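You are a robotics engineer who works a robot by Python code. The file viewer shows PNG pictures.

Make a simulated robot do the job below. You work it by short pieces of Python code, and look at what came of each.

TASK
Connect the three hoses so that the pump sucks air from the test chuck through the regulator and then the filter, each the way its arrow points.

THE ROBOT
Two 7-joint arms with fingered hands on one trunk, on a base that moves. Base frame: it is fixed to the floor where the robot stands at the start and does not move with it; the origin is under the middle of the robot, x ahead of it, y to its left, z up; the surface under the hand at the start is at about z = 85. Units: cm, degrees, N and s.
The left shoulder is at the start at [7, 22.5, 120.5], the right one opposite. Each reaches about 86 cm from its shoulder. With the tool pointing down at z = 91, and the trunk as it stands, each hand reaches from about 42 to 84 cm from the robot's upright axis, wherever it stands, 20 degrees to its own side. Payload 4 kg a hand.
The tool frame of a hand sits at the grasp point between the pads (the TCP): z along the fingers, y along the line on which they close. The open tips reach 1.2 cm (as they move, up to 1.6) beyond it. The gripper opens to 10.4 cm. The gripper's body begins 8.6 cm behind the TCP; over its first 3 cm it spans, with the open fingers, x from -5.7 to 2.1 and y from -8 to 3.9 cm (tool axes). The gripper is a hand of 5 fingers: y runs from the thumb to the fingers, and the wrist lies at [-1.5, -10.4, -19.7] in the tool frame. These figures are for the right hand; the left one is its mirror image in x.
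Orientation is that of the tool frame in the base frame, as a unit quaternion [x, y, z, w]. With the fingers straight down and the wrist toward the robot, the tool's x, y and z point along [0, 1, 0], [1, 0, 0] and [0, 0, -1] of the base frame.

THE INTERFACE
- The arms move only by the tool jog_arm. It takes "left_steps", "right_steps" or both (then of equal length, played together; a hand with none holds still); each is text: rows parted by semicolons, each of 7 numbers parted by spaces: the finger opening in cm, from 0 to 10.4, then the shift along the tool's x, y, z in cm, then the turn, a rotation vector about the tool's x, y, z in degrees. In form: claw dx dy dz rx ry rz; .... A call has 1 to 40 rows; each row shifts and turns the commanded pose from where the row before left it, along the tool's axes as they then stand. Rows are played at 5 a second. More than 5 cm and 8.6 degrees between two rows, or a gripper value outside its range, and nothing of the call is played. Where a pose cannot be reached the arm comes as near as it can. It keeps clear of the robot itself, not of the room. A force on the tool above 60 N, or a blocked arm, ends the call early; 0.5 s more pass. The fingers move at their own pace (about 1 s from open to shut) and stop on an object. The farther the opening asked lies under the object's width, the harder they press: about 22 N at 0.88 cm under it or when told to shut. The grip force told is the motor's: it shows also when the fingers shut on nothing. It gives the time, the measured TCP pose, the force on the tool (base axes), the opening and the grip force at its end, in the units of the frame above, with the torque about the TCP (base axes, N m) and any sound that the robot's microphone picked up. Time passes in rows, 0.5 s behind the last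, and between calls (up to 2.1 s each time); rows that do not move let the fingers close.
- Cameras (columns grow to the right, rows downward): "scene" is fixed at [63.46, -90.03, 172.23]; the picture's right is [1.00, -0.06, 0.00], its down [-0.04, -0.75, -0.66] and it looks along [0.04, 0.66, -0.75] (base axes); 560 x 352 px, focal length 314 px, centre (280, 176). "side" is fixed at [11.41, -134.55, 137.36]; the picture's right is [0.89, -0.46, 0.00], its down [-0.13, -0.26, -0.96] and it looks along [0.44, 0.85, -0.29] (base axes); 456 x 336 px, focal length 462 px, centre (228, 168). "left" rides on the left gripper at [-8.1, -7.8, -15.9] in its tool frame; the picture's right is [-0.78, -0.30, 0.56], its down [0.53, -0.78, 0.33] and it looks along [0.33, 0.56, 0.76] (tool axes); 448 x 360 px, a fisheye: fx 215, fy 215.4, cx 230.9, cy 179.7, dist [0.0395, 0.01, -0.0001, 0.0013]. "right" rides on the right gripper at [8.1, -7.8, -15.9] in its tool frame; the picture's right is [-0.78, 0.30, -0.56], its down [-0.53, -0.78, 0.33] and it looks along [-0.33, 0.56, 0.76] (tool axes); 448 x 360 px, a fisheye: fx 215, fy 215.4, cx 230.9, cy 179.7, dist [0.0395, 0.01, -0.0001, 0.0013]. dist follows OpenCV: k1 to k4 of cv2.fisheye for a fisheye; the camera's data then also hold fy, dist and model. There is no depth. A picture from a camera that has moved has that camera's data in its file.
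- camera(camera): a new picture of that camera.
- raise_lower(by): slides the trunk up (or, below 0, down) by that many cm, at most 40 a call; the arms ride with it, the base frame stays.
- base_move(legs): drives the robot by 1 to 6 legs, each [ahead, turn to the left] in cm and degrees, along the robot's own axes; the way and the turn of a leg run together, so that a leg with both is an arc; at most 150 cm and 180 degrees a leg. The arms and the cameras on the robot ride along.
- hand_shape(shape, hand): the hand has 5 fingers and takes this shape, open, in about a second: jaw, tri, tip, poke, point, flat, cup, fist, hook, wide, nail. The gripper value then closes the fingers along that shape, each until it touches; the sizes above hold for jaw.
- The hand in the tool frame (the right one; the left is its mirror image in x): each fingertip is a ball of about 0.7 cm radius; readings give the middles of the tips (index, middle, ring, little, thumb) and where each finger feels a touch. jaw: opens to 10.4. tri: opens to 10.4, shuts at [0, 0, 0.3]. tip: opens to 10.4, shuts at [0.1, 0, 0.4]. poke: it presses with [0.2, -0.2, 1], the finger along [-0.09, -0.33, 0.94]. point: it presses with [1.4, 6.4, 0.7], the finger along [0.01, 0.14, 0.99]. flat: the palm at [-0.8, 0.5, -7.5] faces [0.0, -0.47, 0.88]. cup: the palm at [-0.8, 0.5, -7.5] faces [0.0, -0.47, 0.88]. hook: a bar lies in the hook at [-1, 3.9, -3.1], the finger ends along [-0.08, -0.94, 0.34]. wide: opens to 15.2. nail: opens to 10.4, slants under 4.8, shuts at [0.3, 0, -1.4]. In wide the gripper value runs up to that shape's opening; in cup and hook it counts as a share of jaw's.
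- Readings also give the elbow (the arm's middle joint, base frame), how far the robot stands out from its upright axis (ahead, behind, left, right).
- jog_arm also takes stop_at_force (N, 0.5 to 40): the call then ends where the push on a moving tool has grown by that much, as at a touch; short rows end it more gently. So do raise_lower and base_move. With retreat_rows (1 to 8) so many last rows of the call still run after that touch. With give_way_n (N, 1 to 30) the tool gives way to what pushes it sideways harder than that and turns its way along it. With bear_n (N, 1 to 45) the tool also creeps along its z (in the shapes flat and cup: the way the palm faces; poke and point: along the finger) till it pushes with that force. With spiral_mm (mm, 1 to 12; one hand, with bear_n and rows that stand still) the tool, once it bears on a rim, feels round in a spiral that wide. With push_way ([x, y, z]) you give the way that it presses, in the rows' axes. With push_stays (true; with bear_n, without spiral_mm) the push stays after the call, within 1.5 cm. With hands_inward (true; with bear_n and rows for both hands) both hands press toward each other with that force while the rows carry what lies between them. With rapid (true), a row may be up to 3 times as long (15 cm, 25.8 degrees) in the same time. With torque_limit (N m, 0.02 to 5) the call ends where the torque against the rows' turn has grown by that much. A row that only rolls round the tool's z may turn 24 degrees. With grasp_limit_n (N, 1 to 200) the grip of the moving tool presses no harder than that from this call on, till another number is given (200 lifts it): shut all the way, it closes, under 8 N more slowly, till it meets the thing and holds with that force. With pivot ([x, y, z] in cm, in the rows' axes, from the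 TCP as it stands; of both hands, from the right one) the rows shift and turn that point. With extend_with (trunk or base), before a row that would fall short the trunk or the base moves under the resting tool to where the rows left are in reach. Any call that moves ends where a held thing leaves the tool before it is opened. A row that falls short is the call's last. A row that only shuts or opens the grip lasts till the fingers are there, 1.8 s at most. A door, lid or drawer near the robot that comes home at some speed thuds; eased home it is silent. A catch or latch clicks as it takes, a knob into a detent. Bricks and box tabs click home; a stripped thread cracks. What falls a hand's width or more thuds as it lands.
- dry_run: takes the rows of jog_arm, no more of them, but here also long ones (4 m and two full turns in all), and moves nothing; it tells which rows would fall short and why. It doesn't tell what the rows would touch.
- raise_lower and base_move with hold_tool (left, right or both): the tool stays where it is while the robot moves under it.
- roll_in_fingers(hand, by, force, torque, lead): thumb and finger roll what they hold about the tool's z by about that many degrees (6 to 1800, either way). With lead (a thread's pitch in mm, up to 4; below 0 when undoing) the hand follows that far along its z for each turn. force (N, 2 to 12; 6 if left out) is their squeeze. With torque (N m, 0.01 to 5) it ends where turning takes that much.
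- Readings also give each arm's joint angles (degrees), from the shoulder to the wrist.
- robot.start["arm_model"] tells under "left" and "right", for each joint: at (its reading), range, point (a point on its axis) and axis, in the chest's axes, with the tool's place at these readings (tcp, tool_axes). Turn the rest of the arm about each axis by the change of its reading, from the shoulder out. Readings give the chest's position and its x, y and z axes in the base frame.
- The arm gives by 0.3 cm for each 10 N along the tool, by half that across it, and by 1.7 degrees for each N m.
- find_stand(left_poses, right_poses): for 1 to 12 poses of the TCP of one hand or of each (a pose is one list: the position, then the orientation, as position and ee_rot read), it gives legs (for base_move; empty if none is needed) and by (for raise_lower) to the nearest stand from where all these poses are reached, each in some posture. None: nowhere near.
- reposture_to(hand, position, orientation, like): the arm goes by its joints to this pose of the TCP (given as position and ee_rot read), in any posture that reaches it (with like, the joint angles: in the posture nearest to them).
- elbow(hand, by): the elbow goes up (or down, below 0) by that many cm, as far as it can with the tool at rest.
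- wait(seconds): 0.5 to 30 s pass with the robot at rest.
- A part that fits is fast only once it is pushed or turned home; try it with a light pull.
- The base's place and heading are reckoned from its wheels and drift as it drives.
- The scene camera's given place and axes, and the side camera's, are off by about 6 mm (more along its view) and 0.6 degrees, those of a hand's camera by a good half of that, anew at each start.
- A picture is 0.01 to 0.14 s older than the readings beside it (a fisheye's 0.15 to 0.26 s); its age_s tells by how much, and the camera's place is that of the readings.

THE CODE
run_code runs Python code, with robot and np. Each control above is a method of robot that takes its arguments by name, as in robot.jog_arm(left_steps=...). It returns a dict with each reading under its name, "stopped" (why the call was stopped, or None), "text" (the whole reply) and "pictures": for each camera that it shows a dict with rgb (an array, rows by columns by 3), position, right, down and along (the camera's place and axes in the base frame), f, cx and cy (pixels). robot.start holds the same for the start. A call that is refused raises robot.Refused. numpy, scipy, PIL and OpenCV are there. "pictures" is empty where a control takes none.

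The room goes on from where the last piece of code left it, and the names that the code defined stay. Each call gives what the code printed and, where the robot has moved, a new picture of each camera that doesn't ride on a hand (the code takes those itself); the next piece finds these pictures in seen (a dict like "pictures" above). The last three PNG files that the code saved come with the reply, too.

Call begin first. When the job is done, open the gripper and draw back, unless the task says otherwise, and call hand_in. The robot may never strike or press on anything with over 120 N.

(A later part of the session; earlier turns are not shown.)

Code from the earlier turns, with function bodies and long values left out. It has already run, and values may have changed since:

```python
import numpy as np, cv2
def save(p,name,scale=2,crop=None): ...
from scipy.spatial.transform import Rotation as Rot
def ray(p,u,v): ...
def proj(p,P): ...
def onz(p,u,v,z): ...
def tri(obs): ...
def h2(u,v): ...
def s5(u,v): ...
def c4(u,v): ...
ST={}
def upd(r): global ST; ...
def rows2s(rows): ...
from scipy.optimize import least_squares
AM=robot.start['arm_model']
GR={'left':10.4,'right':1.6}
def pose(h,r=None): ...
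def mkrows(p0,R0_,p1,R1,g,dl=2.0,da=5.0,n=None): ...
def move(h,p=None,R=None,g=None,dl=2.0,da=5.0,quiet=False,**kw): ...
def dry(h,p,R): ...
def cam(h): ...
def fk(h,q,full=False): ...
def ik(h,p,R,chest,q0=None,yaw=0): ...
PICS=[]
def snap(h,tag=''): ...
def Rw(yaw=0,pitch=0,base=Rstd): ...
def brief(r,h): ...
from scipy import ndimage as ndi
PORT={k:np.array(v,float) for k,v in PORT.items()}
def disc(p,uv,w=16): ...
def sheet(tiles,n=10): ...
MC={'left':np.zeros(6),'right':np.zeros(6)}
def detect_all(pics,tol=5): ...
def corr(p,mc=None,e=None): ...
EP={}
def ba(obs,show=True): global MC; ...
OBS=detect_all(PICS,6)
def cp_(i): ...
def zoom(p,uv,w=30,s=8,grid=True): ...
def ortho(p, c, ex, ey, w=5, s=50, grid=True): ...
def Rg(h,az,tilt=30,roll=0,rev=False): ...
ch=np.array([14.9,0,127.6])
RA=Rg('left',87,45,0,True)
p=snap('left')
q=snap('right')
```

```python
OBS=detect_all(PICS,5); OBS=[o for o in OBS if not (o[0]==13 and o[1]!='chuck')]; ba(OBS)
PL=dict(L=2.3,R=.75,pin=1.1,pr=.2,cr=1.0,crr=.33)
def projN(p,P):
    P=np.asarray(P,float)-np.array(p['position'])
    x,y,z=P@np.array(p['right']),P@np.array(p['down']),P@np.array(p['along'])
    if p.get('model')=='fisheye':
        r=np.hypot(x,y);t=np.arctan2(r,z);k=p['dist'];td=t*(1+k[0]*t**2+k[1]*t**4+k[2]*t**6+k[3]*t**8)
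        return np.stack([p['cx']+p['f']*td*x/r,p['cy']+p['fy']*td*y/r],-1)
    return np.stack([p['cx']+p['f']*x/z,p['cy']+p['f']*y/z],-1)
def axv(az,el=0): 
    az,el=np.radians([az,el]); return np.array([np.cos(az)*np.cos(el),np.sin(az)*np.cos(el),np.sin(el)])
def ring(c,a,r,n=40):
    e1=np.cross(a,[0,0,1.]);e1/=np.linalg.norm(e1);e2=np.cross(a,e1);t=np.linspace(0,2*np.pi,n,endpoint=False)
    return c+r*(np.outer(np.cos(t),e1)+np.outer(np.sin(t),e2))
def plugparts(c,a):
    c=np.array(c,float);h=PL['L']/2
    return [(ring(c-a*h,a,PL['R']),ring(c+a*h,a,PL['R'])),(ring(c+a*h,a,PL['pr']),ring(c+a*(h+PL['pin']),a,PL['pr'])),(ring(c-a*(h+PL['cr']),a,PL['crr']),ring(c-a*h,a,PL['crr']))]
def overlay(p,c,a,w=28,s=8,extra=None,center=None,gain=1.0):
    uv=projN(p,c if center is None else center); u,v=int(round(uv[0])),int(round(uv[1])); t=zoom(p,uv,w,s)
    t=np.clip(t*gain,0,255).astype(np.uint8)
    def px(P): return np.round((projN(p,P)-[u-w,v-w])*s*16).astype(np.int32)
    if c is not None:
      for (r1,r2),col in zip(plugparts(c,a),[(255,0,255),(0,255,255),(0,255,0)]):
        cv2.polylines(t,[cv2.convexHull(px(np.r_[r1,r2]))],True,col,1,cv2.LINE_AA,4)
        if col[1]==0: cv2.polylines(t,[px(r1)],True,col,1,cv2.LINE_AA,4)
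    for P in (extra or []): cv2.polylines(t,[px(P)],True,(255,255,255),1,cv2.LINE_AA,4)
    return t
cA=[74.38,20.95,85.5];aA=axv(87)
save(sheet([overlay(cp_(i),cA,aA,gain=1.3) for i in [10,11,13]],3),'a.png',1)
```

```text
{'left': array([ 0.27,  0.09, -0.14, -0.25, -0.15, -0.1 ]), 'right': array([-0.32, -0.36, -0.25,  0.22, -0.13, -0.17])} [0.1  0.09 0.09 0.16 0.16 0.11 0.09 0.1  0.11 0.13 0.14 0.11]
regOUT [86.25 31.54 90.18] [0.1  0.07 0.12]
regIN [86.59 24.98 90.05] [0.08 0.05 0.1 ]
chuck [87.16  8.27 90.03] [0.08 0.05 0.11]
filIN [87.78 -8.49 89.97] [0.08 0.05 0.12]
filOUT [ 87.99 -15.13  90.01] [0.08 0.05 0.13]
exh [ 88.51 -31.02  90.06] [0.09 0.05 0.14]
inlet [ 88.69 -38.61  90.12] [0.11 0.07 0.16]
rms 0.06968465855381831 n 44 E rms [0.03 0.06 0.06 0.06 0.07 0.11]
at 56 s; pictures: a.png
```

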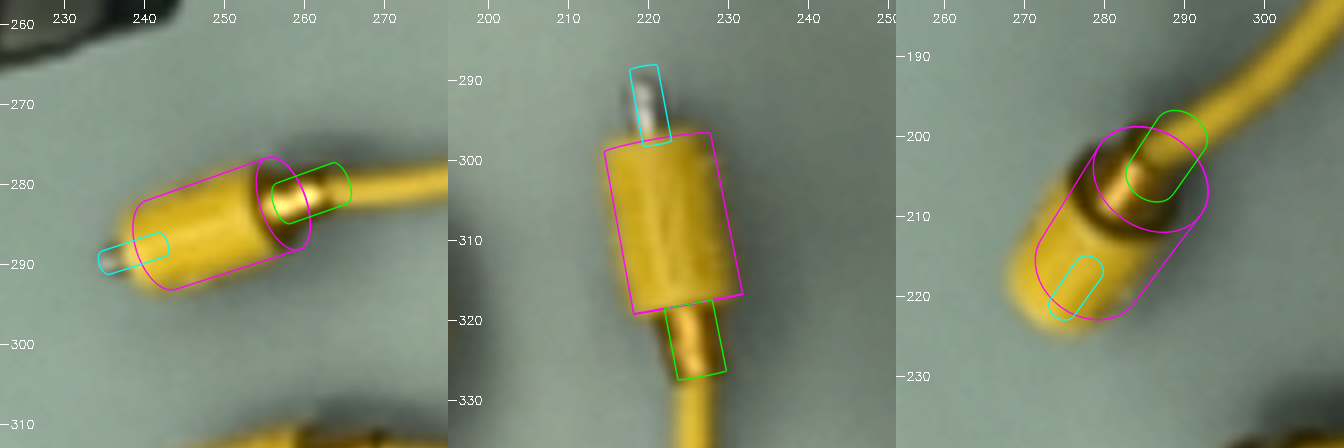

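```python
def alpha(p,col):
    a=p['rgb'].astype(float);R_,G_,B_=a[...,0],a[...,1],a[...,2]
    br=np.clip(((R_-B_)/(R_+B_+20)-0.12)/0.3,0,1)*(G_>0.5*R_)
    if col=='y': return br
    if col=='b': return np.maximum(np.clip(((B_-G_)/(B_+G_+20)-0.02)/0.17,0,1),br)
    if col=='r': return np.maximum(np.clip(((R_-G_)/(R_+G_+20)-0.02)/0.35,0,1),br)
def sdist(poly,X):
    h=cv2.convexHull(poly.astype(np.float32),returnPoints=False)[:,0]; P=poly[h]; Q=np.roll(P,-1,0); e=Q-P; L=np.linalg.norm(e,axis=1); k=L>1e-4
    n=np.c_[e[k,1],-e[k,0]]/L[k,None]; P=P[k]
    if ((P.mean(0)-P)*n).sum()>0: n=-n
    return (X@n.T-(P*n).sum(1)).max(1)
def fitplug(ps,col,c0,az0,el0=0,sig=(1,1,1,10,10),dark=None,dims=False):
    c=np.array(c0,float);x=np.r_[c,az0,el0];x0=x.copy(); 
    if dims: x=np.r_[x,PL['L'],PL['R']]
    for it in range(3):
        D=[]
        for p in ps:
            a=axv(x[3],x[4]);uv=projN(p,x[:3]);u,v=np.round(uv).astype(int);w=34
            U,V=np.meshgrid(np.arange(max(0,u-w),min(p['rgb'].shape[1],u+w)),np.arange(max(0,v-w),min(p['rgb'].shape[0],v+w)));X=np.c_[U.ravel(),V.ravel()]
            pp=plugparts(x[:3],a); d=sdist(projN(p,np.r_[pp[0]]),X); k=d<(6 if it==0 else 4)
            dh=sdist(projN(p,np.r_[ring(x[:3]-a*2,a,.4),ring(x[:3]-a*5,a,1.0)]),X); k&=~((dh<1)&(d>-1))
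            A=alpha(p,col)[X[:,1],X[:,0]]
            if dark:
                g=p['rgb'].astype(float); dk=(g.max(2)<dark)&(alpha(p,col)<0.5); dk=ndi.binary_dilation(dk,iterations=1); k&=~dk[X[:,1],X[:,0]]
            D.append((p,X[k].astype(float),A[k]))
        def f(x):
            if dims: PL['L'],PL['R']=x[5:7]
            pp=plugparts(x[:3],axv(x[3],x[4])); out=[]
            for p,X,A in D:
                d=np.minimum(sdist(projN(p,np.r_[pp[0]]),X),sdist(projN(p,np.r_[pp[2]]),X))
                out.append(1/(1+np.exp(d/(1.0 if it==0 else 0.5)))-A)
            return np.r_[np.concatenate(out),0.5*(x[:5]-x0)/np.array(sig)]
        x=least_squares(f,x,x_scale=([.1,.1,.1,2,2,.1,.1])[:len(x)],diff_step=None,max_nfev=30).x
    return x
x=fitplug([cp_(i) for i in [10,11,13]],'y',[74.35,20.9,85.8],87,dims=True);print(x)
xB=fitplug([cp_(i) for i in [10,11,13]],'y',[70.3,21.1,85.8],87);print(xB)
save(sheet([overlay(cp_(i),y[:3],axv(*y[3:5]),gain=1.3) for y in (x,xB) for i in [10,11,13]],3),'a.png',1)
xA=x
```

```text
[74.31 20.99 85.86 86.72  0.95  2.33  0.74]
[70.25 21.18 85.8  87.64  3.57]
at 56 s; pictures: a.png
```

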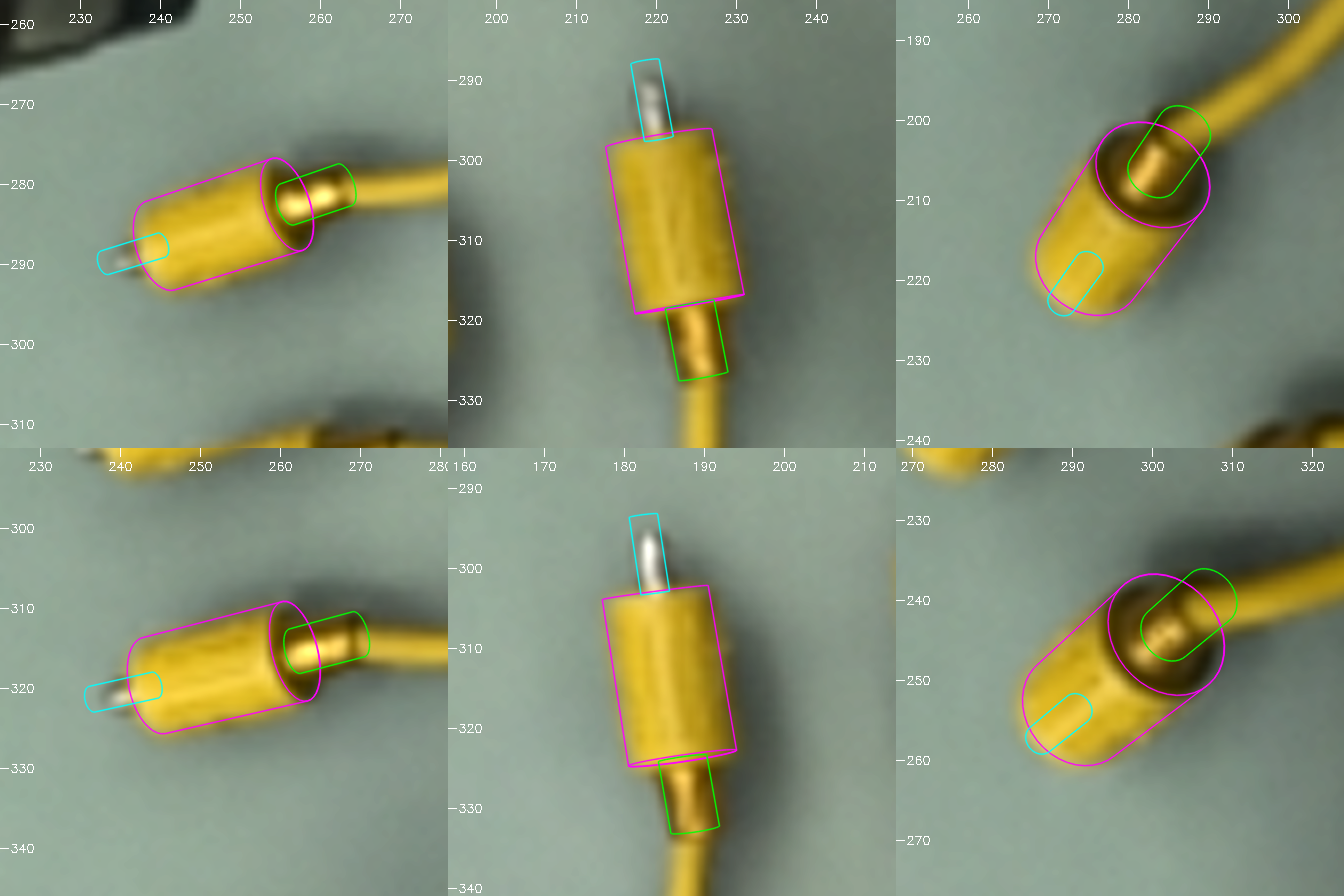

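```python
PL['pin']=0.95;PL['L']=2.32;PL['R']=.745;PL['cr']=.95
def tips(h):
    p,R=pose(h); f=np.array(ST[h+'_fingertips']); return p+R@f[0],p+R@f[4]
def pinch_tcp(c,a,R,back=0.15): return np.array(c)-a*back-R@np.array([0,-0.05,0.34])
aA=axv(xA[3]); RA=Rg('left',xA[3],45,0,True)
T=pinch_tcp(xA[:3],aA,RA)
move('left',T+[0,0,2],RA,g=2.7)
r=move('left',T+[0,0,-0.4],RA,dl=0.2,stop_at_force=2)
print(tips('left'),r['left_fingertips'])
p=snap('left'); save(zoom(corr(p),projN(corr(p),xA[:3]),70,6),'a.png',1)
```

```text
left p [74.43, 20.63, 88.24] F [0.1, 0.1, -1.1] T [-0.01, -0.01, 0.0] w 2.67 gf 0.1 q [52, 24, -79, 85, 2, -94, 43] elb [46.7, 34.29, 108.87] stopped: None
   err [0.09 0.03 0.14] [ 0.09  0.34 -0.09]
left p [74.33, 20.52, 86.17] F [-0.4, -0.9, 0.3] T [-0.05, -0.03, -0.01] w 2.55 gf 0.0 q [51, 23, -80, 82, 0, -91, 44] elb [46.04, 33.68, 108.09] stopped: stopped in row 13 (left hand): the force on the tool changed by as much as was asked; the commanded pose now lies on the row's line, as far along as the tool got
   > left_touch: [[-0.3, 2.18, 1.33], -, -, -, -]
   > stopped in row 13 (left hand): the force on the tool changed by as much as was asked; the commanded pose now lies on the row's line, as far along as the tool got
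   err [-0.01 -0.08  0.47] [ 0.09  0.34 -0.09]
(array([76.34, 20.69, 85.92]), array([72.13, 20.9 , 85.99])) [[0.04, 2.0, 0.37], [0.93, -0.38, -4.71], [2.51, -0.68, -5.54], [3.72, -0.83, -6.12], [0.04, -2.22, 0.32]]
at 60 s; pictures: scene, side, a.png
```

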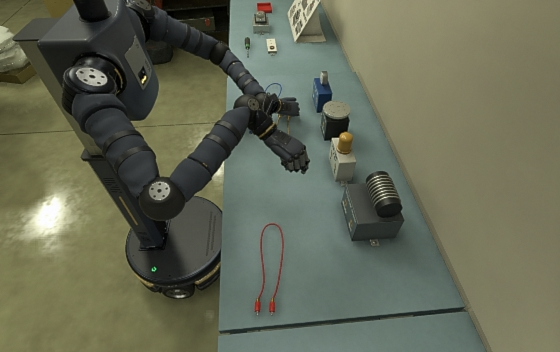

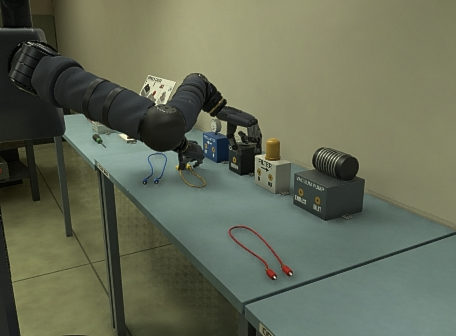

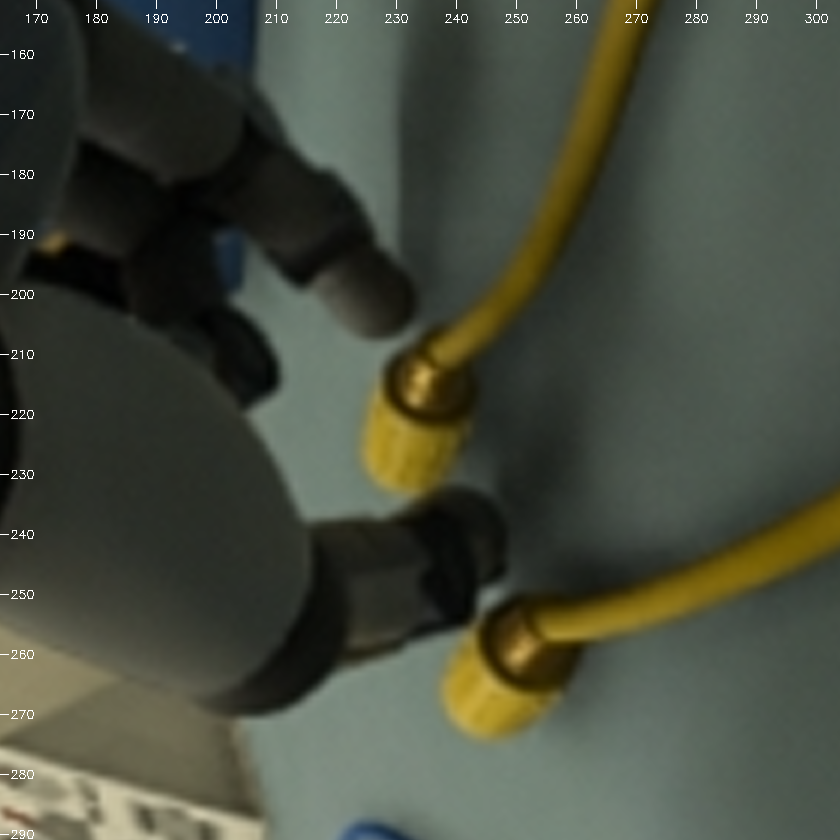

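```python
def grip(h,g,n=2,**kw):
    GR[h]=g; r=upd(robot.jog_arm(**{h+'_steps':rows2s([[g,0,0,0,0,0,0]]*n)},**kw)); brief(r,h); return r
grip('left',1.9)
r=grip('left',0.3,3); print(r['left_fingertips'])
p1=snap('left')
p0,R0_=pose('left')
r=move('left',p0+[0,0,3],dl=0.6); print(r['left_fingertips'])
p2=snap('left')
def inhand(p,col,c0,az,el=0,sig=(.3,.3,.3,10,10),dark=60):
    q=corr(p); x=fitplug([q],col,c0,az,el,sig=sig,dark=dark); return q,x
t=[]
for p,dz in [(p1,0),(p2,3)]:
    q,x=inhand(p,'y',xA[:3]+[0,0,dz],xA[3]); print(x); t.append(overlay(q,x[:3],axv(*x[3:5]),36,8,gain=1.5))
save(np.hstack(t),'a.png',1)
```

```text
left p [74.34, 20.53, 86.17] F [0.24, -0.26, 0.39] T [0.0, 0.03, -0.02] w 1.49 gf 1.9 q [51, 23, -80, 82, 0, -91, 44] elb [46.04, 33.68, 108.09] stopped: None
   > left_touch: [[-0.13, 0.65, 0.23], -, -, -, [-0.03, -0.77, 0.29]]
left p [74.31, 20.56, 86.18] F [-0.12, 0.14, 1.93] T [0.0, 0.02, 0.01] w 1.21 gf 9.7 q [50, 23, -79, 82, 0, -91, 45] elb [46.32, 33.78, 107.85] stopped: None
   > left_touch: [[-0.09, 0.69, 0.37], -, -, -, [0.06, -0.71, 0.33]]
[[-0.03, 1.07, 0.3], [0.76, -0.18, -5.88], [2.49, -0.43, -6.61], [3.71, -0.5, -7.01], [-0.03, -1.3, 0.18]]
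left p [74.42, 20.64, 89.09] F [-0.1, 0.5, 0.3] T [0.01, 0.0, 0.0] w 1.29 gf 10.1 q [52, 24, -78, 86, 2, -94, 42] elb [46.51, 34.12, 108.67] stopped: None
   > left_touch: [[-0.12, 0.7, 0.27], -, -, -, [-0.22, -0.77, 0.41]]
   err [ 0.11  0.08 -0.09] [0. 0. 0.]
[[-0.03, 1.07, 0.3], [0.76, -0.18, -5.88], [2.49, -0.43, -6.61], [3.71, -0.5, -7.01], [-0.2, -1.29, 0.25]]
[74.38 20.89 85.79 84.76  0.35]
[74.5  21.09 88.69 87.28 -4.94]
at 65 s; pictures: scene, side, a.png
```

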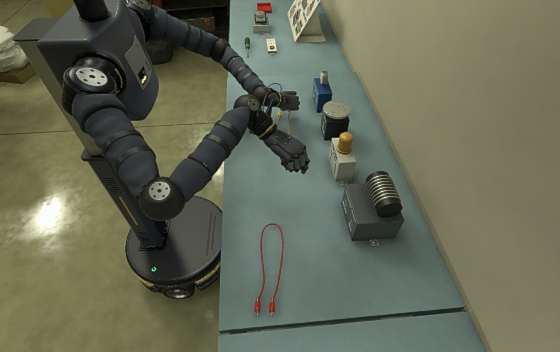

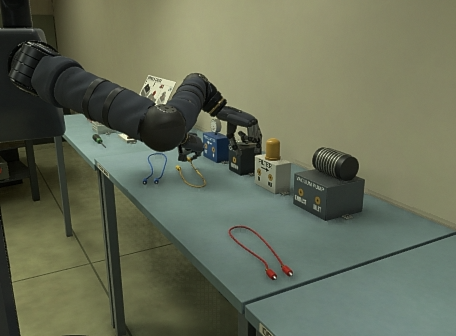

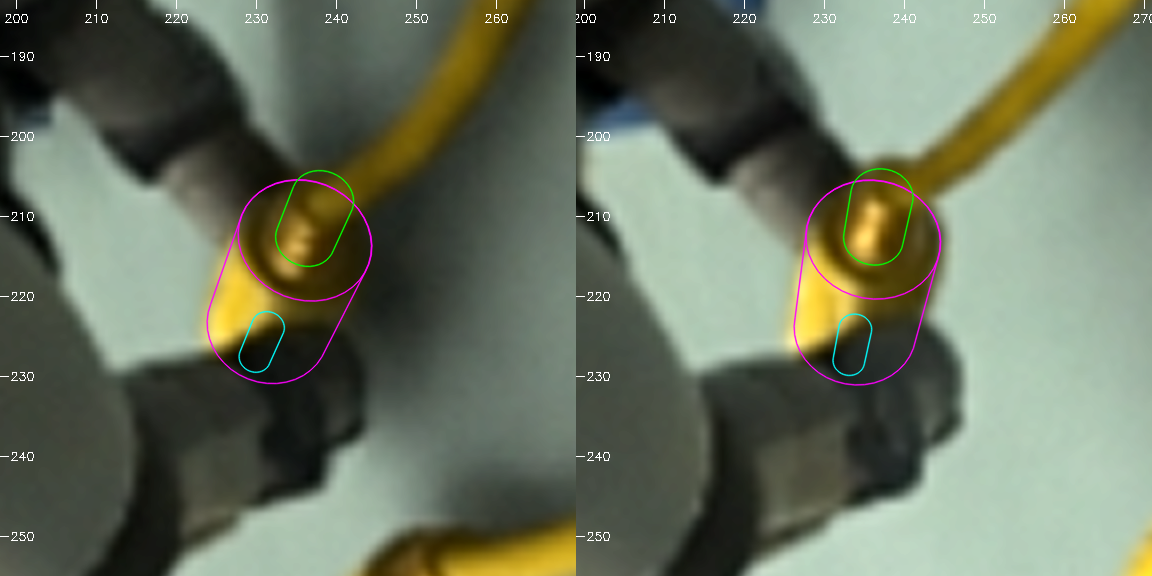

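```python
AZ=1.95; aP=axv(AZ)
RI=Rg('left',AZ,45,0,True)
print(dry('left',[80,8,90.5],RI))
move('left',[76,15,91.5],Rg('left',50,45,0,True),dl=1,da=4)
r=move('left',[80.5,8,90.4],RI,dl=1,da=4); print(r['left_fingertips'])
p=snap('left'); tp,tR=pose('left')
q,x=inhand(p,'y',tp+tR@[0,-.05,.4]+.2*aP,AZ); print(x)
save(p,'b.png',2); save(overlay(q,x[:3],axv(*x[3:5]),40,8,gain=1.5),'a.png',1)
```

```text
every row is in reach
left fingertips at the last pose, as now bent (base frame): [[80.1, 6.9, 90.2], [76.3, 8.1, 95.2], [77.0, 8.3, 96.9], [77.6, 8.4, 98.0], [80.0, 9.3, 90.2]]
left p [75.86, 14.96, 91.51] F [0.4, -0.6, -0.6] T [0.0, -0.02, 0.02] w 1.22 gf 10.0 q [56, 34, -84, 100, 4, -69, 26] elb [45.82, 39.02, 111.77] stopped: None
   > left_touch: [[-0.13, 0.74, 0.41], -, -, -, [-0.12, -0.79, 0.3]]
   err [-0.14 -0.04  0.01] [0.56 0.06 0.3 ]
left p [80.51, 7.9, 90.39] F [0.2, 0.4, 0.0] T [-0.02, 0.0, -0.01] w 1.23 gf 9.9 q [76, 34, -108, 83, 34, -10, -8] elb [49.53, 38.99, 119.74] stopped: None
   > left_touch: [[-0.09, 0.62, 0.38], -, -, -, [-0.09, -0.74, 0.4]]
   err [ 0.01 -0.1  -0.01] [-0.43 -0.08 -0.02]
[[-0.03, 1.07, 0.3], [0.76, -0.18, -5.88], [2.49, -0.43, -6.61], [3.71, -0.5, -7.01], [0.05, -1.23, 0.3]]
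[80.93  8.07 90.11 -2.35  4.36]
at 70 s; pictures: scene, side, b.png, a.png
```

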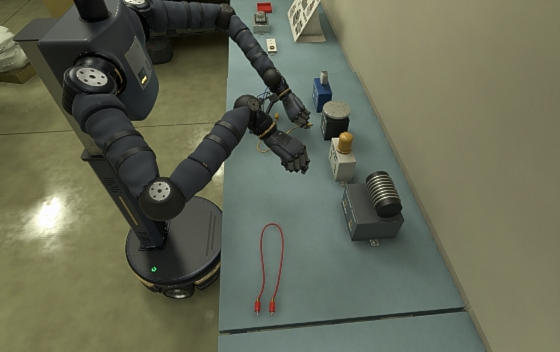

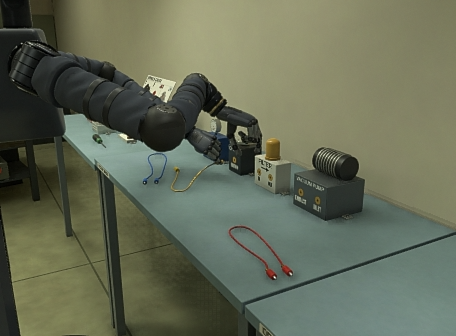

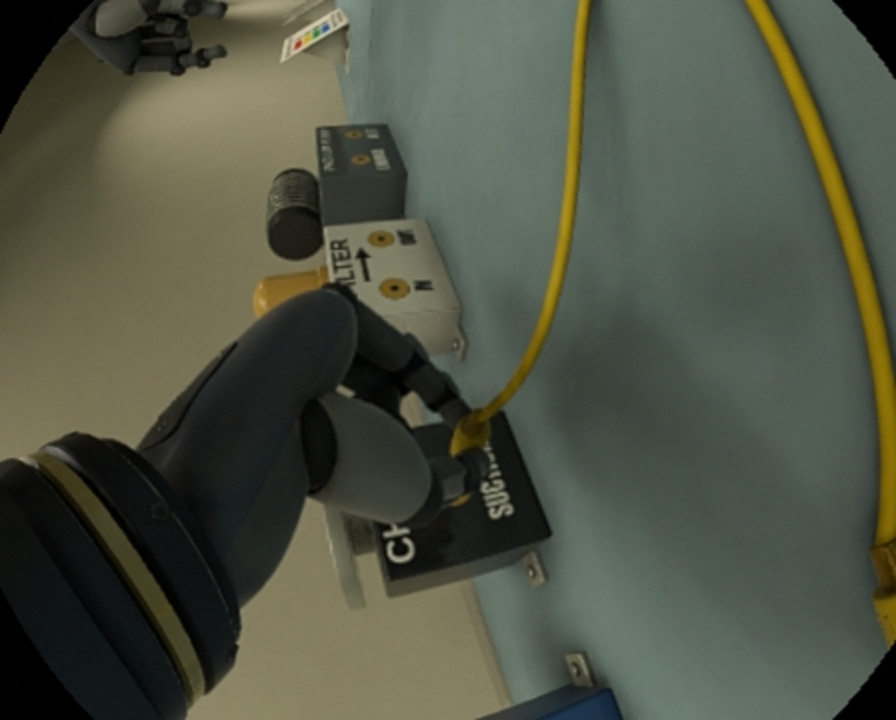

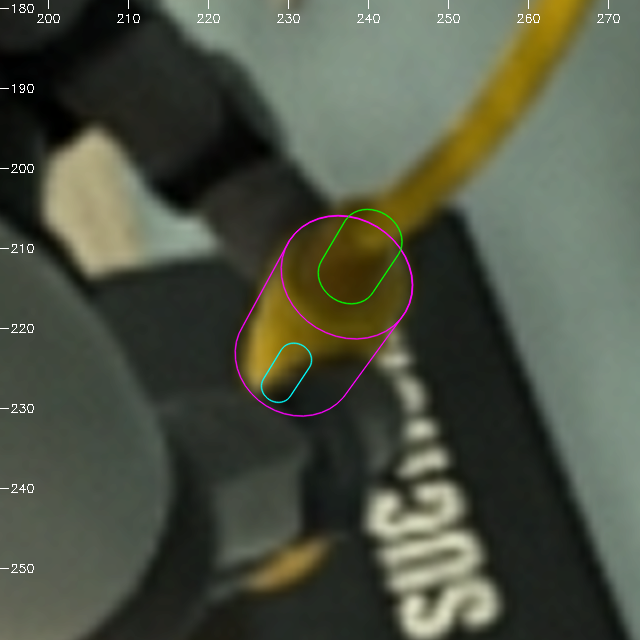

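```python
p=PICS[2]
CAMT={}
for h in ['left','right']:
    ps=[q for q in PICS if q['hand']==h]
    CAMT[h]=(np.mean([q['tool'][1].T@(corr(q)['position']-q['tool'][0]) for q in ps],0),Rot.from_matrix([q['tool'][1].T@np.c_[corr(q)['right'],corr(q)['down'],corr(q)['along']] for q in ps]).mean().as_matrix())
def vcam(h,P,R):
    c,M=CAMT[h]; q=dict(PICS[0]); q['position']=P+R@c; q['right'],q['down'],q['along']=(R@M).T; return q
SPH=np.array([[0,1.5,.3,1.2],[0,-1.5,.3,1.2],[.8,3,-3,1.3],[.8,-3.2,-3,1.6],[-1,2,-4.5,1.8],[-3.8,1.5,-5,1.8],[.8,3,-6.5,1.8],[-3.8,2.5,-7.5,1.8],[-.3,-3,-7,2.8],[-1.5,-.5,-9.5,4.2],[-1.5,-3.5,-12,4.2],[-1.5,-6.5,-15,4.6],[-1.5,-10.4,-19.7,5.5],[8.1,-7.8,-15.9,2.8],[4,-8,-16,2.5]])
def hsph(h,P,R):
    S=SPH.copy()
    if h=='left': S[:,0]*=-1
    return np.c_[P+S[:,:3]@R.T,S[:,3]]
BOX=[([86,22,85],[93,34.5,95]),([87.5,26,95],[91,30.5,101]),([86.5,3.5,85],[96,13,97.3]),([87.6,-18,85],[94,-5.8,95]),([88.5,-14.5,95],[93.5,-9.3,101.5]),([88.3,-43,85],[102,-27,95]),([93,-42,95],[101,-28,102]),([45,-200,70],[115,200,85.6]),([110,-200,70],[200,200,200])]
def boxd(S):
    return np.min([np.linalg.norm(np.maximum(0,np.maximum(np.array(a)-S[:,:3],S[:,:3]-np.array(b))),axis=1)-S[:,3] for a,b in BOX],0)
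def armsph(h,q):
    ch=np.array(ST['chest position']); Rc=np.array(ST['chest axes']).T
    P,R,J=fk(h,q,True); P=ch+Rc@P;R=Rc@R; e=ch+Rc@J[3];w=ch+Rc@J[5];s=ch+Rc@J[1]
    A=[np.r_[e+(w-e)*t,5.5] for t in (0,.25,.5,.75)]+[np.r_[(s+e)/2,6]]
    return P,R,np.r_[hsph(h,P,R),A]
def other(h): return 'left' if h=='right' else 'right'
def findview(h,tgt,vd,dist=17,n=6,mar=2.0,seed=0,extra=None):
    # vd: wanted direction from the target to the camera
    tgt=np.array(tgt,float);vd=np.array(vd,float);vd/=np.linalg.norm(vd)
    o=other(h);So=armsph(o,ST[o+'_joint angles'])[2]
    if extra is not None: So=np.r_[So,extra]
    rg=np.array(AM[h]['range']);qc=np.array(ST[h+'_joint angles']); rng=np.random.default_rng(seed)
    def f(q):
        P,R,S=armsph(h,q);c=vcam(h,P,R);uv=projN(c,tgt);d=c['position']-tgt;D=np.linalg.norm(d)
        u=uv[0] if h=='right' else 461.8-uv[0]; v=uv[1]
        dd=(np.linalg.norm(S[:,None,:3]-So[None,:,:3],axis=2)-S[:,None,3]-So[None,:,3]).min(1)
        free=max(170-u,110-v)
        return np.r_[12*(d/D-vd),0.25*(D-dist),3*np.minimum(0,boxd(S)-mar),3*np.minimum(0,dd-mar-1),.1*min(0,free),.1*max(0,np.hypot(u-231,v-180)-175),.1*max(0,40-v),.1*max(0,v-320),0.004*(q-qc)]
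    out=[]
    for i in range(n):
        q0=np.clip(qc+(rng.normal(0,35,7) if i else 0),rg[:,0]+9,rg[:,1]-9)
        s=least_squares(f,q0,bounds=(rg[:,0]+8,rg[:,1]-8),max_nfev=40,x_scale=10);out.append((s.cost,s.x))
    out.sort(key=lambda t:t[0]); q=out[0][1];P,R,S=armsph(h,q);c=vcam(h,P,R);d=c['position']-tgt
    print('cost',[round(o[0],1) for o in out],'q',np.round(q),'P',P,'cam',c['position'],'dist',np.linalg.norm(d).round(1),'uv',projN(c,tgt),'clear',boxd(S).min().round(1),'z',R[:,2],'x',R[:,0])
    return P,R,q
import time;t0=time.time()
V1=findview('right',[86,8.2,90],[-.45,-1,.2]); V2=findview('right',[86,8.2,90],[-.35,-.7,.8]);print(time.time()-t0)
```

```text
cost [np.float64(2.5), np.float64(9.5), np.float64(12.7), np.float64(13.4), np.float64(13.4), np.float64(16.0)] q [ 60.  20. -83.  72. -40. -31. -15.] P [ 90.58  -3.92 103.37] cam [ 74.63 -12.7   95.54] dist 24.4 uv [296.88  49.65] clear 2.0 z [ 0.95 -0.14  0.27] x [ 0.16 -0.52 -0.84]
cost [np.float64(0.4), np.float64(0.5), np.float64(0.9), np.float64(1.7), np.float64(2.3), np.float64(3.7)] q [ 59.  20. -75.  67.  96. -65.  92.] P [68.28  4.05 90.63] cam [ 79.8   -4.29 104.43] dist 20.1 uv [113.62  49.09] clear 2.0 z [-0.41  0.86 -0.3 ] x [0.86 0.48 0.19]
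2.988887071609497
at 70 s; pictures: none, as the robot has not moved
```

```python
def pathclear(h,P1,R1,n=12,frm=None):
    P0,R0_=frm or pose(h); rv=Rot.from_matrix(R0_.T@R1).as_rotvec(); o=other(h);So=armsph(o,ST[o+'_joint angles'])[2]; m=[];mo=[]
    for t in np.linspace(0,1,n):
        S=hsph(h,P0+(np.array(P1)-P0)*t,R0_@Rot.from_rotvec(rv*t).as_matrix()); m.append(boxd(S).min()); mo.append((np.linalg.norm(S[:,None,:3]-So[None,:,:3],axis=2)-S[:,None,3]-So[None,:,3]).min())
    return np.round(m,1),np.round(min(mo),1)
HS=np.array([[x,y,86,2.5] for x in (66,70,74,78) for y in (-4,0,4,8,14,20)],float)
V1=findview('right',[86,8.2,90],[-.5,-1,.25],mar=3,extra=HS); V2=findview('right',[86,8.2,90],[-.35,-.7,.8],mar=3,extra=HS,n=3)
for V in (V1,V2): print(pathclear('right',*V[:2]),dry('right',*V[:2])[:300])
```

```text
cost [np.float64(1.8), np.float64(13.3), np.float64(13.3), np.float64(13.6), np.float64(17.1), np.float64(18.3)] q [ 61.  21. -81.  70. -41. -18.  -3.] P [ 91.29  -2.22 103.88] cam [ 75.78 -12.02  96.41] dist 23.5 uv [251.11  38.46] clear 3.0 z [ 0.99 -0.04  0.15] x [ 0.12 -0.36 -0.92]
cost [np.float64(1.7), np.float64(3.0), np.float64(4.9)] q [ 47.  20. -51.  76.  87. -79. 100.] P [66.72  3.56 96.03] cam [ 78.99  -7.07 107.39] dist 24.2 uv [123.76  38.95] clear 6.8 z [-0.37  0.91 -0.16] x [0.91 0.39 0.14]
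(array([16.2, 14.7, 13.3, 10.7,  8.2,  5.9,  4.3,  2.9,  2. ,  1.5,  2.2,
        3. ]), np.float64(3.9)) every row is in reach
right fingertips at the last pose, as now bent (base frame): [[91.8, 0.1, 103.2], [86.4, -2.0, 104.3], [85.4, -1.7, 105.8], [84.7, -1.3, 106.8], [91.3, -4.5, 105.0]]
(array([16.2, 16. , 15.2, 14.3, 13.4, 12.5, 11.7, 10.8, 10. ,  9.2,  8. ,
        6.8]), np.float64(4.0)) every row is in reach
right fingertips at the last pose, as now bent (base frame): [[67.0, 3.8, 93.7], [67.5, -1.0, 97.2], [66.3, -2.3, 97.4], [65.4, -3.3, 97.4], [66.1, 4.1, 98.5]]
at 70 s; pictures: scene, side
```

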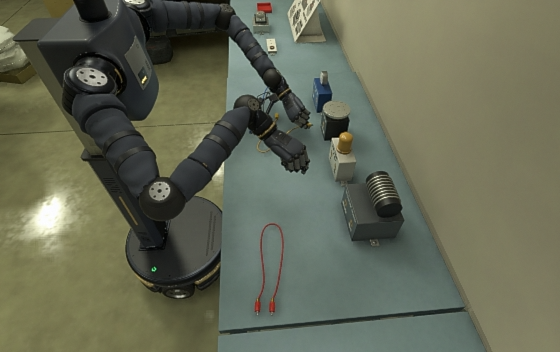

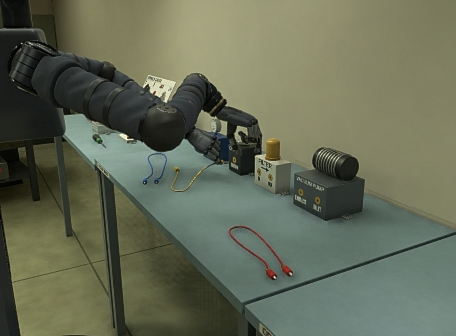

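```python
move('right',V1[0]+[-8,-6,6],V1[1])
move('right',V1[0],V1[1],dl=1)
p=snap('right'); save(p,'b.png',2)
q=corr(p); x=fitplug([q],'y',[80.9,8.05,90.1],AZ,0,sig=(.3,.1,.3,3,10),dark=50); print(x)
save(overlay(q,x[:3],axv(*x[3:5]),50,8,center=[84,8.1,90],extra=[ring(PORT['chuck'],aP,1.1)],gain=1.6),'a.png',1)
```

```text
right p [83.13, -8.18, 109.98] F [0.3, 0.4, -0.8] T [0.02, 0.0, -0.02] w 3.36 gf 0.0 q [88, 37, -116, 101, -34, -38, 14] elb [49.16, -40.94, 126.05] stopped: None
   > left_touch: [[-0.05, 0.7, 0.44], -, -, -, [-0.22, -0.83, 0.32]]
   err [-0.16  0.04  0.1 ] [-0.59 -0.36  0.  ]
right p [91.47, -2.14, 103.95] F [-0.8, -0.9, 0.5] T [-0.01, 0.01, 0.02] w 3.36 gf 0.0 q [78, 19, -111, 70, -46, -30, 28] elb [52.68, -31.43, 120.43] stopped: None
   > left_touch: [[-0.1, 0.7, 0.35], -, -, -, [-0.17, -0.85, 0.38]]
   err [0.18 0.08 0.07] [ 0.59  0.18 -0.01]
[80.69  8.1  89.71  6.    7.69]
at 80 s; pictures: scene, side, b.png, a.png
```

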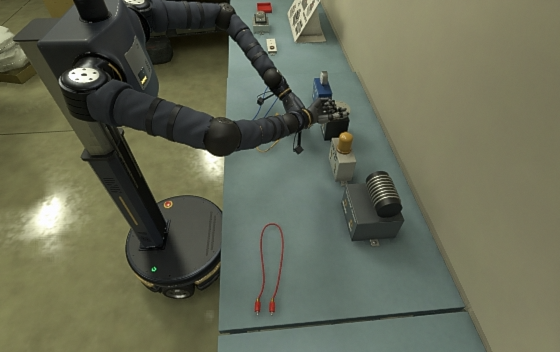

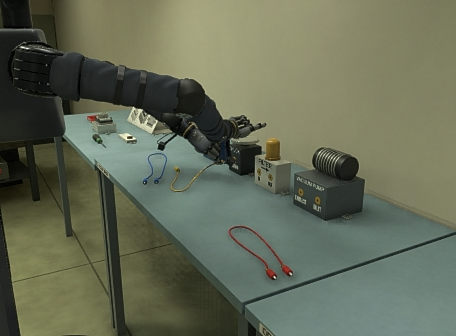

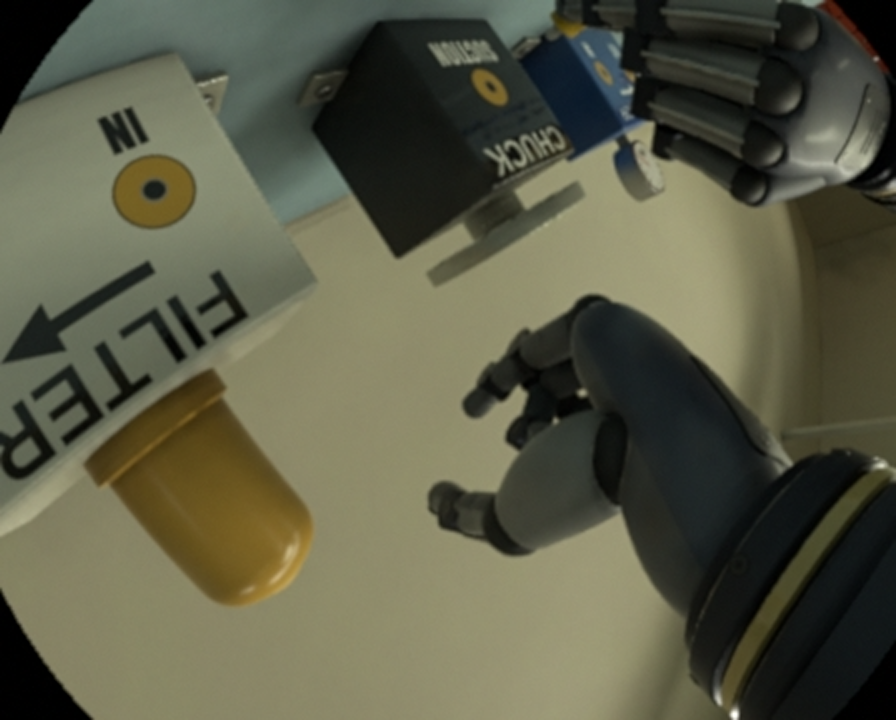

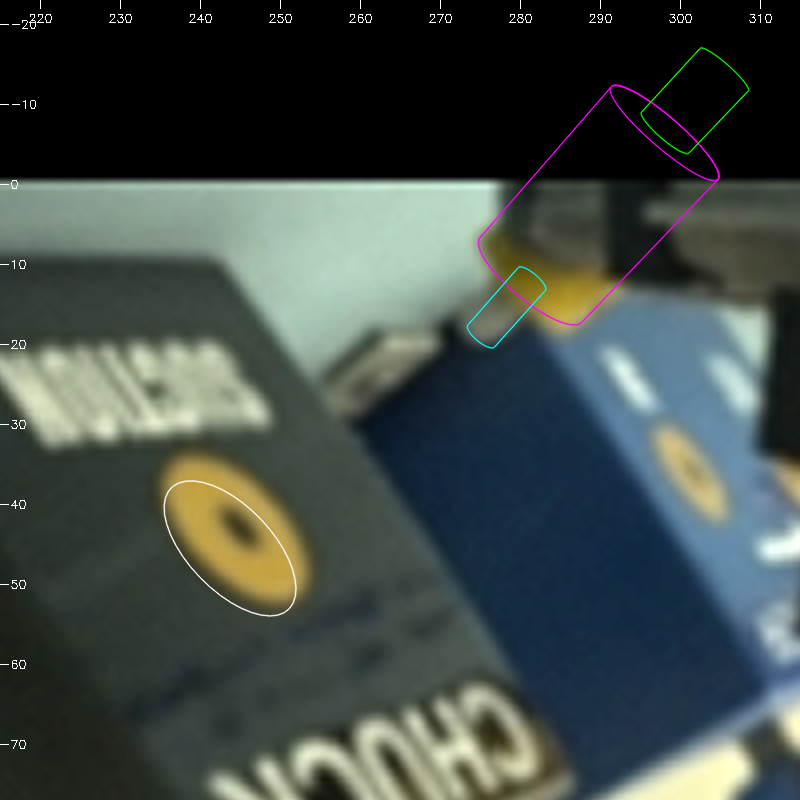

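```python
def aimcam(h,tgt,uv,dpos=(0,0,0)):
    P,R=pose(h); c=vcam(h,P,R); C=c['position']+np.array(dpos); _,d=ray(c,*uv); w=np.array(tgt)-C; w/=np.linalg.norm(w)
    ax=np.cross(d,w); Rr=Rot.from_rotvec(ax/np.linalg.norm(ax)*np.arcsin(np.linalg.norm(ax))).as_matrix()
    R1=Rr@R; return C-R1@CAMT[h][0],R1
P1,R1=aimcam('right',[86,8.2,90],(250,62),(0,0,2)); print(P1,pathclear('right',P1,R1))
move('right',P1,R1,dl=1)
tp,tR=pose('left'); move('left',[84.1,8.1,90.4],RI,dl=0.5,stop_at_force=3)
def register(p,names):
    q=corr(p); D=[];W=[]
    for k in names:
        b=disc(p,projN(q,PORT[k]),18)
        if b is None or b[0]>7: print('no',k); continue
        D.append(ray(q,*b[1])[1]); w=PORT[k]-q['position']; W.append(w/np.linalg.norm(w))
    if not D: return q
    d=D[0];w=W[0];Rr=Rot.from_rotvec(np.cross(d,w)).as_matrix()
    for k in ['right','down','along']: q[k]=Rr@q[k]
    return q
p=snap('right'); save(p,'b.png',2); q=register(p,['chuck'])
save(zoom(q,projN(q,[85.5,8.2,90]),30,14),'a.png',1)
```

```text
[ 91.42  -0.34 102.86] (array([3.1, 3.1, 3. , 2.9, 2.8, 2.7, 2.6, 2.5, 2.4, 2.3, 2.2, 2.1]), np.float64(2.8))
right p [91.35, -0.4, 102.93] F [1.0, 0.3, 0.1] T [0.02, 0.01, 0.02] w 3.36 gf 0.1 q [85, 16, -118, 70, -32, -22, 20] elb [53.69, -29.99, 123.59] stopped: None
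   > left_touch: [[-0.11, 0.64, 0.49], -, -, -, [-0.16, -0.83, 0.41]]
   err [-0.07 -0.06  0.07] [-0.12 -0.06  0.37]
left p [84.08, 8.1, 90.43] F [0.2, 0.4, 0.3] T [0.0, -0.01, -0.01] w 1.29 gf 10.2 q [82, 27, -118, 73, 40, -3, -6] elb [51.65, 36.22, 121.93] stopped: None
   > left_touch: [[-0.09, 0.74, 0.41], -, -, -, [-0.03, -0.78, 0.39]]
   err [-0.02  0.    0.03] [ 0.15 -0.18  0.1 ]
at 83 s; pictures: scene, side, b.png, a.png
```

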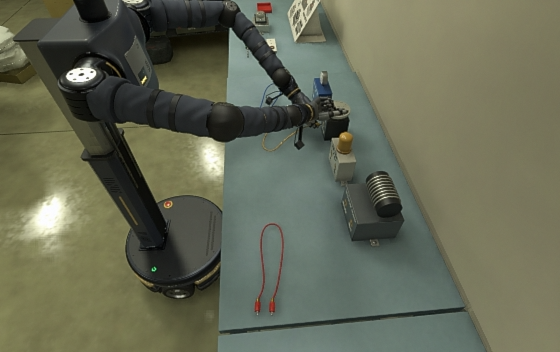

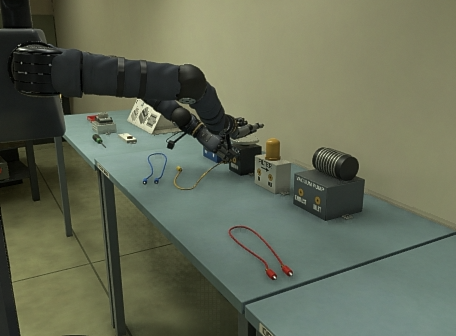

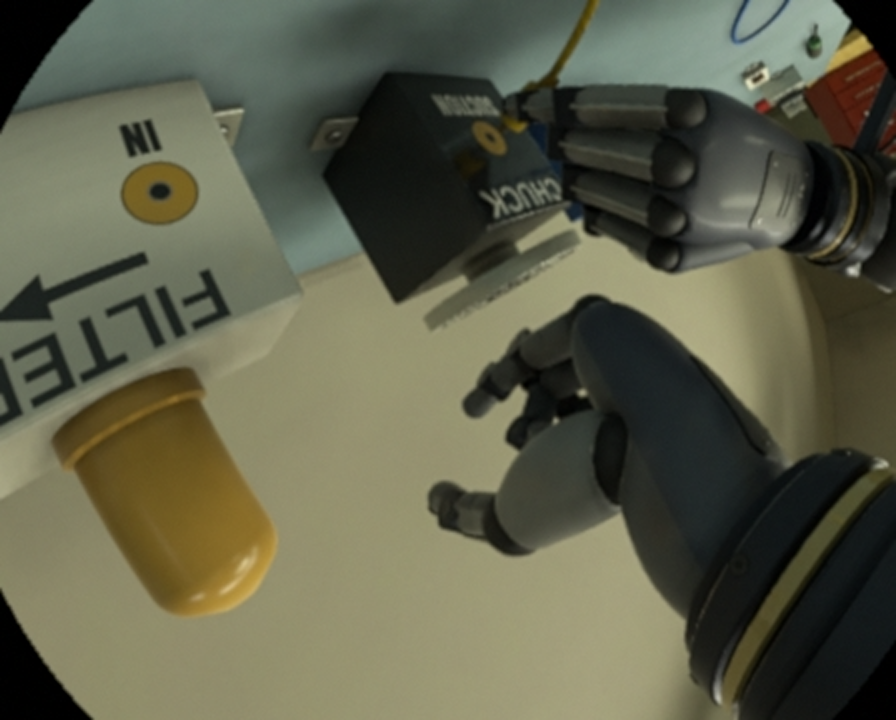

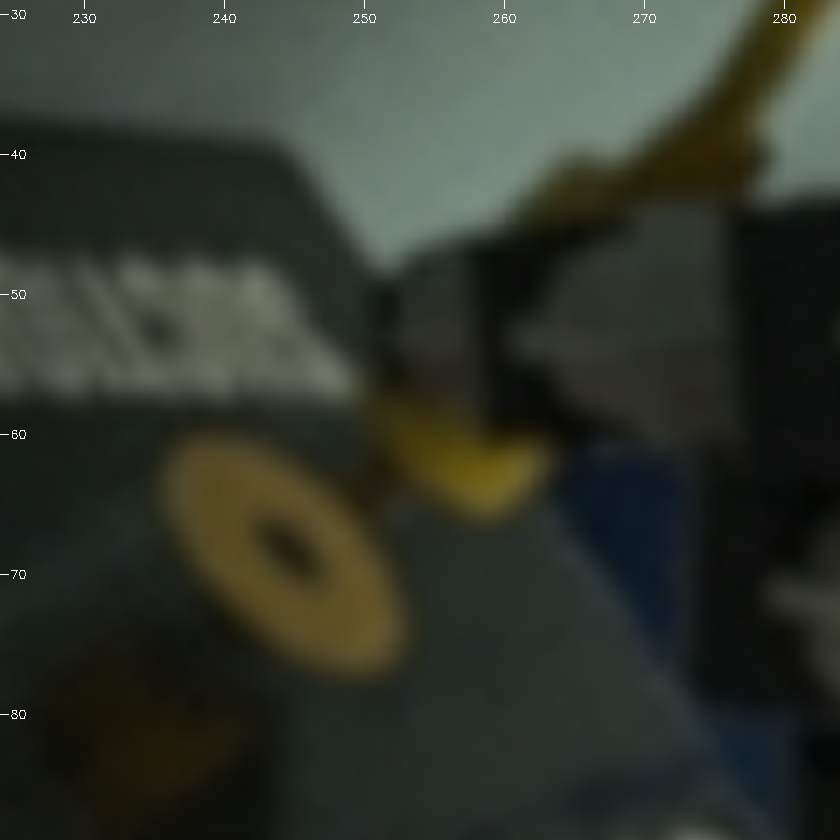

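```python
def gam(t,g=0.6,k=1.0): return np.clip(255*((t/255.*k)**g),0,255).astype(np.uint8)
def avgsnap(h,n=3):
    p=snap(h); a=[p['rgb'].astype(float)]+[cam(h)['rgb'].astype(float) for i in range(n-1)]
    p['rgb']=np.mean(a,0).round().astype(np.uint8); return p
pr=avgsnap('right'); qr=register(pr,['chuck']); pl=avgsnap('left'); ql=corr(pl)
UP=np.array([0,0,1.]);LAT=np.cross(UP,aP)
A=gam(ortho(qr,PORT['chuck']-2*aP,aP,UP,4,90),0.6,1.5)
x=fitplug([qr,ql],'y',[84.5,8.2,90.05],AZ,3,sig=(.3,.1,.3,3,10),dark=40); print(x, x[:3]+axv(*x[3:5])*2.1-PORT['chuck'])
B=gam(overlay(ql,x[:3],axv(*x[3:5]),30,12),.6,1.5); C=gam(overlay(qr,x[:3],axv(*x[3:5]),30,12),.6,1.5)
save(np.hstack([A,B,C]),'a.png',1)
```

```text
[86.01  7.99 90.15 -2.89 10.35] [ 0.9  -0.39  0.5 ]
at 83 s; pictures: none, as the robot has not moved
```

View /workdir/runs/start0/a.png

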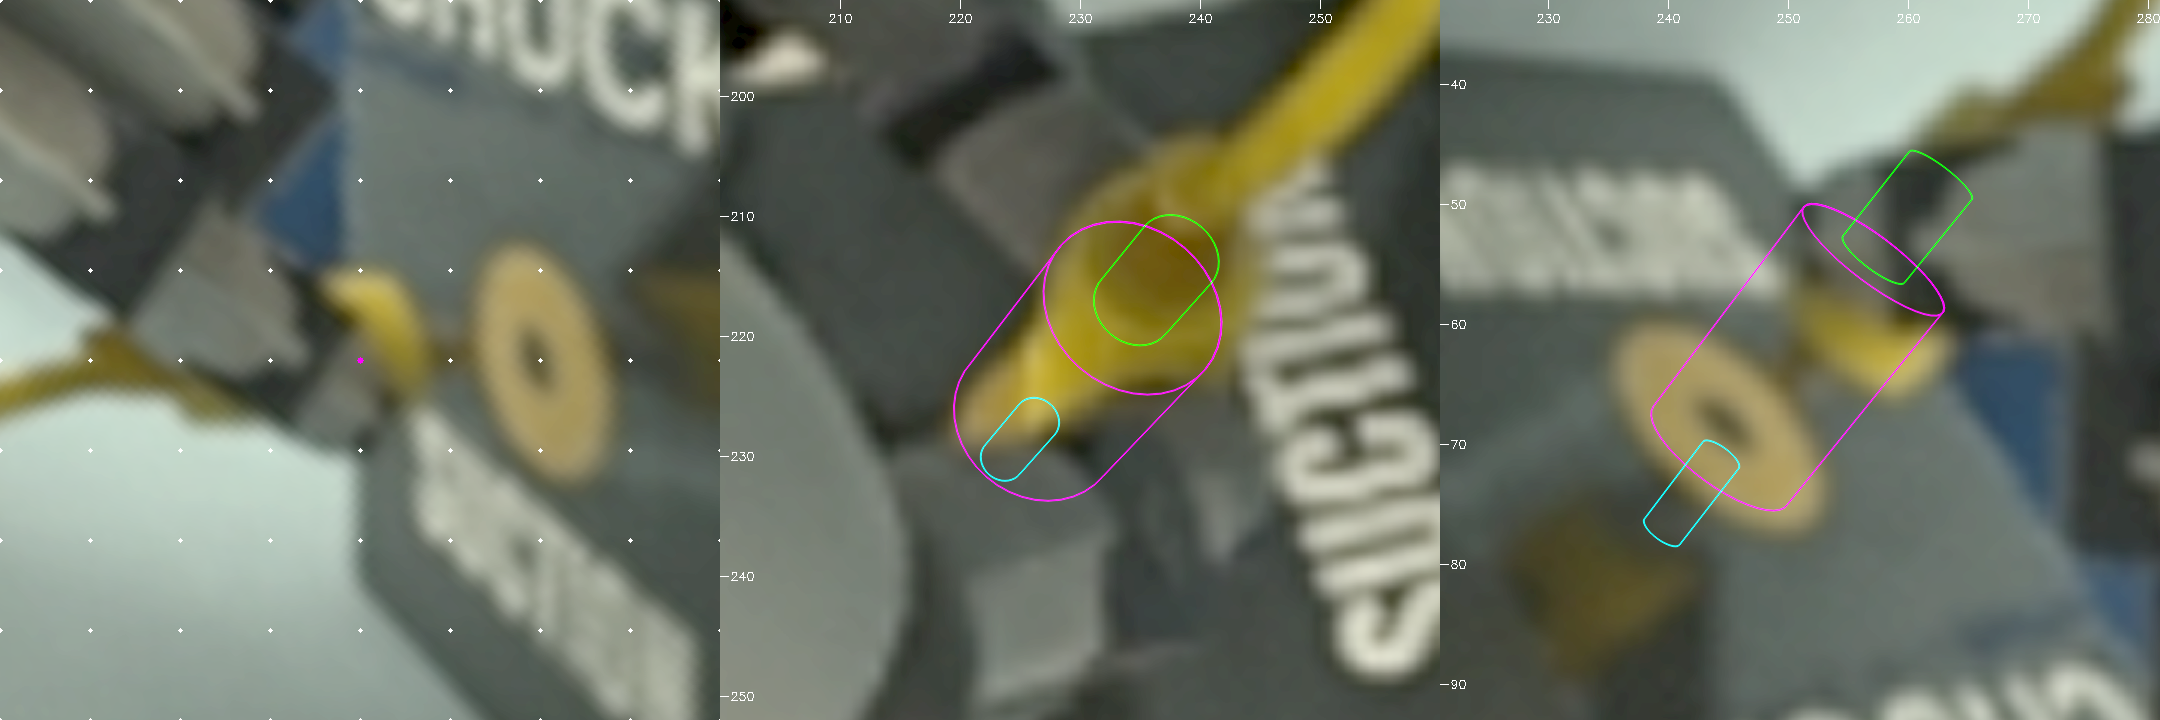

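```python
c=np.array([84.5,8.15,90.03]);a=axv(2,3)
B=gam(overlay(ql,c,a,24,16,extra=[ring(PORT['chuck'],aP,1.1)]),.6,1.5); C=gam(overlay(qr,c,a,24,16,extra=[ring(PORT['chuck'],aP,.28)]),.6,1.5)
save(np.hstack([B,C]),'a2.png',1)
```

```text
at 83 s; pictures: a2.png
```

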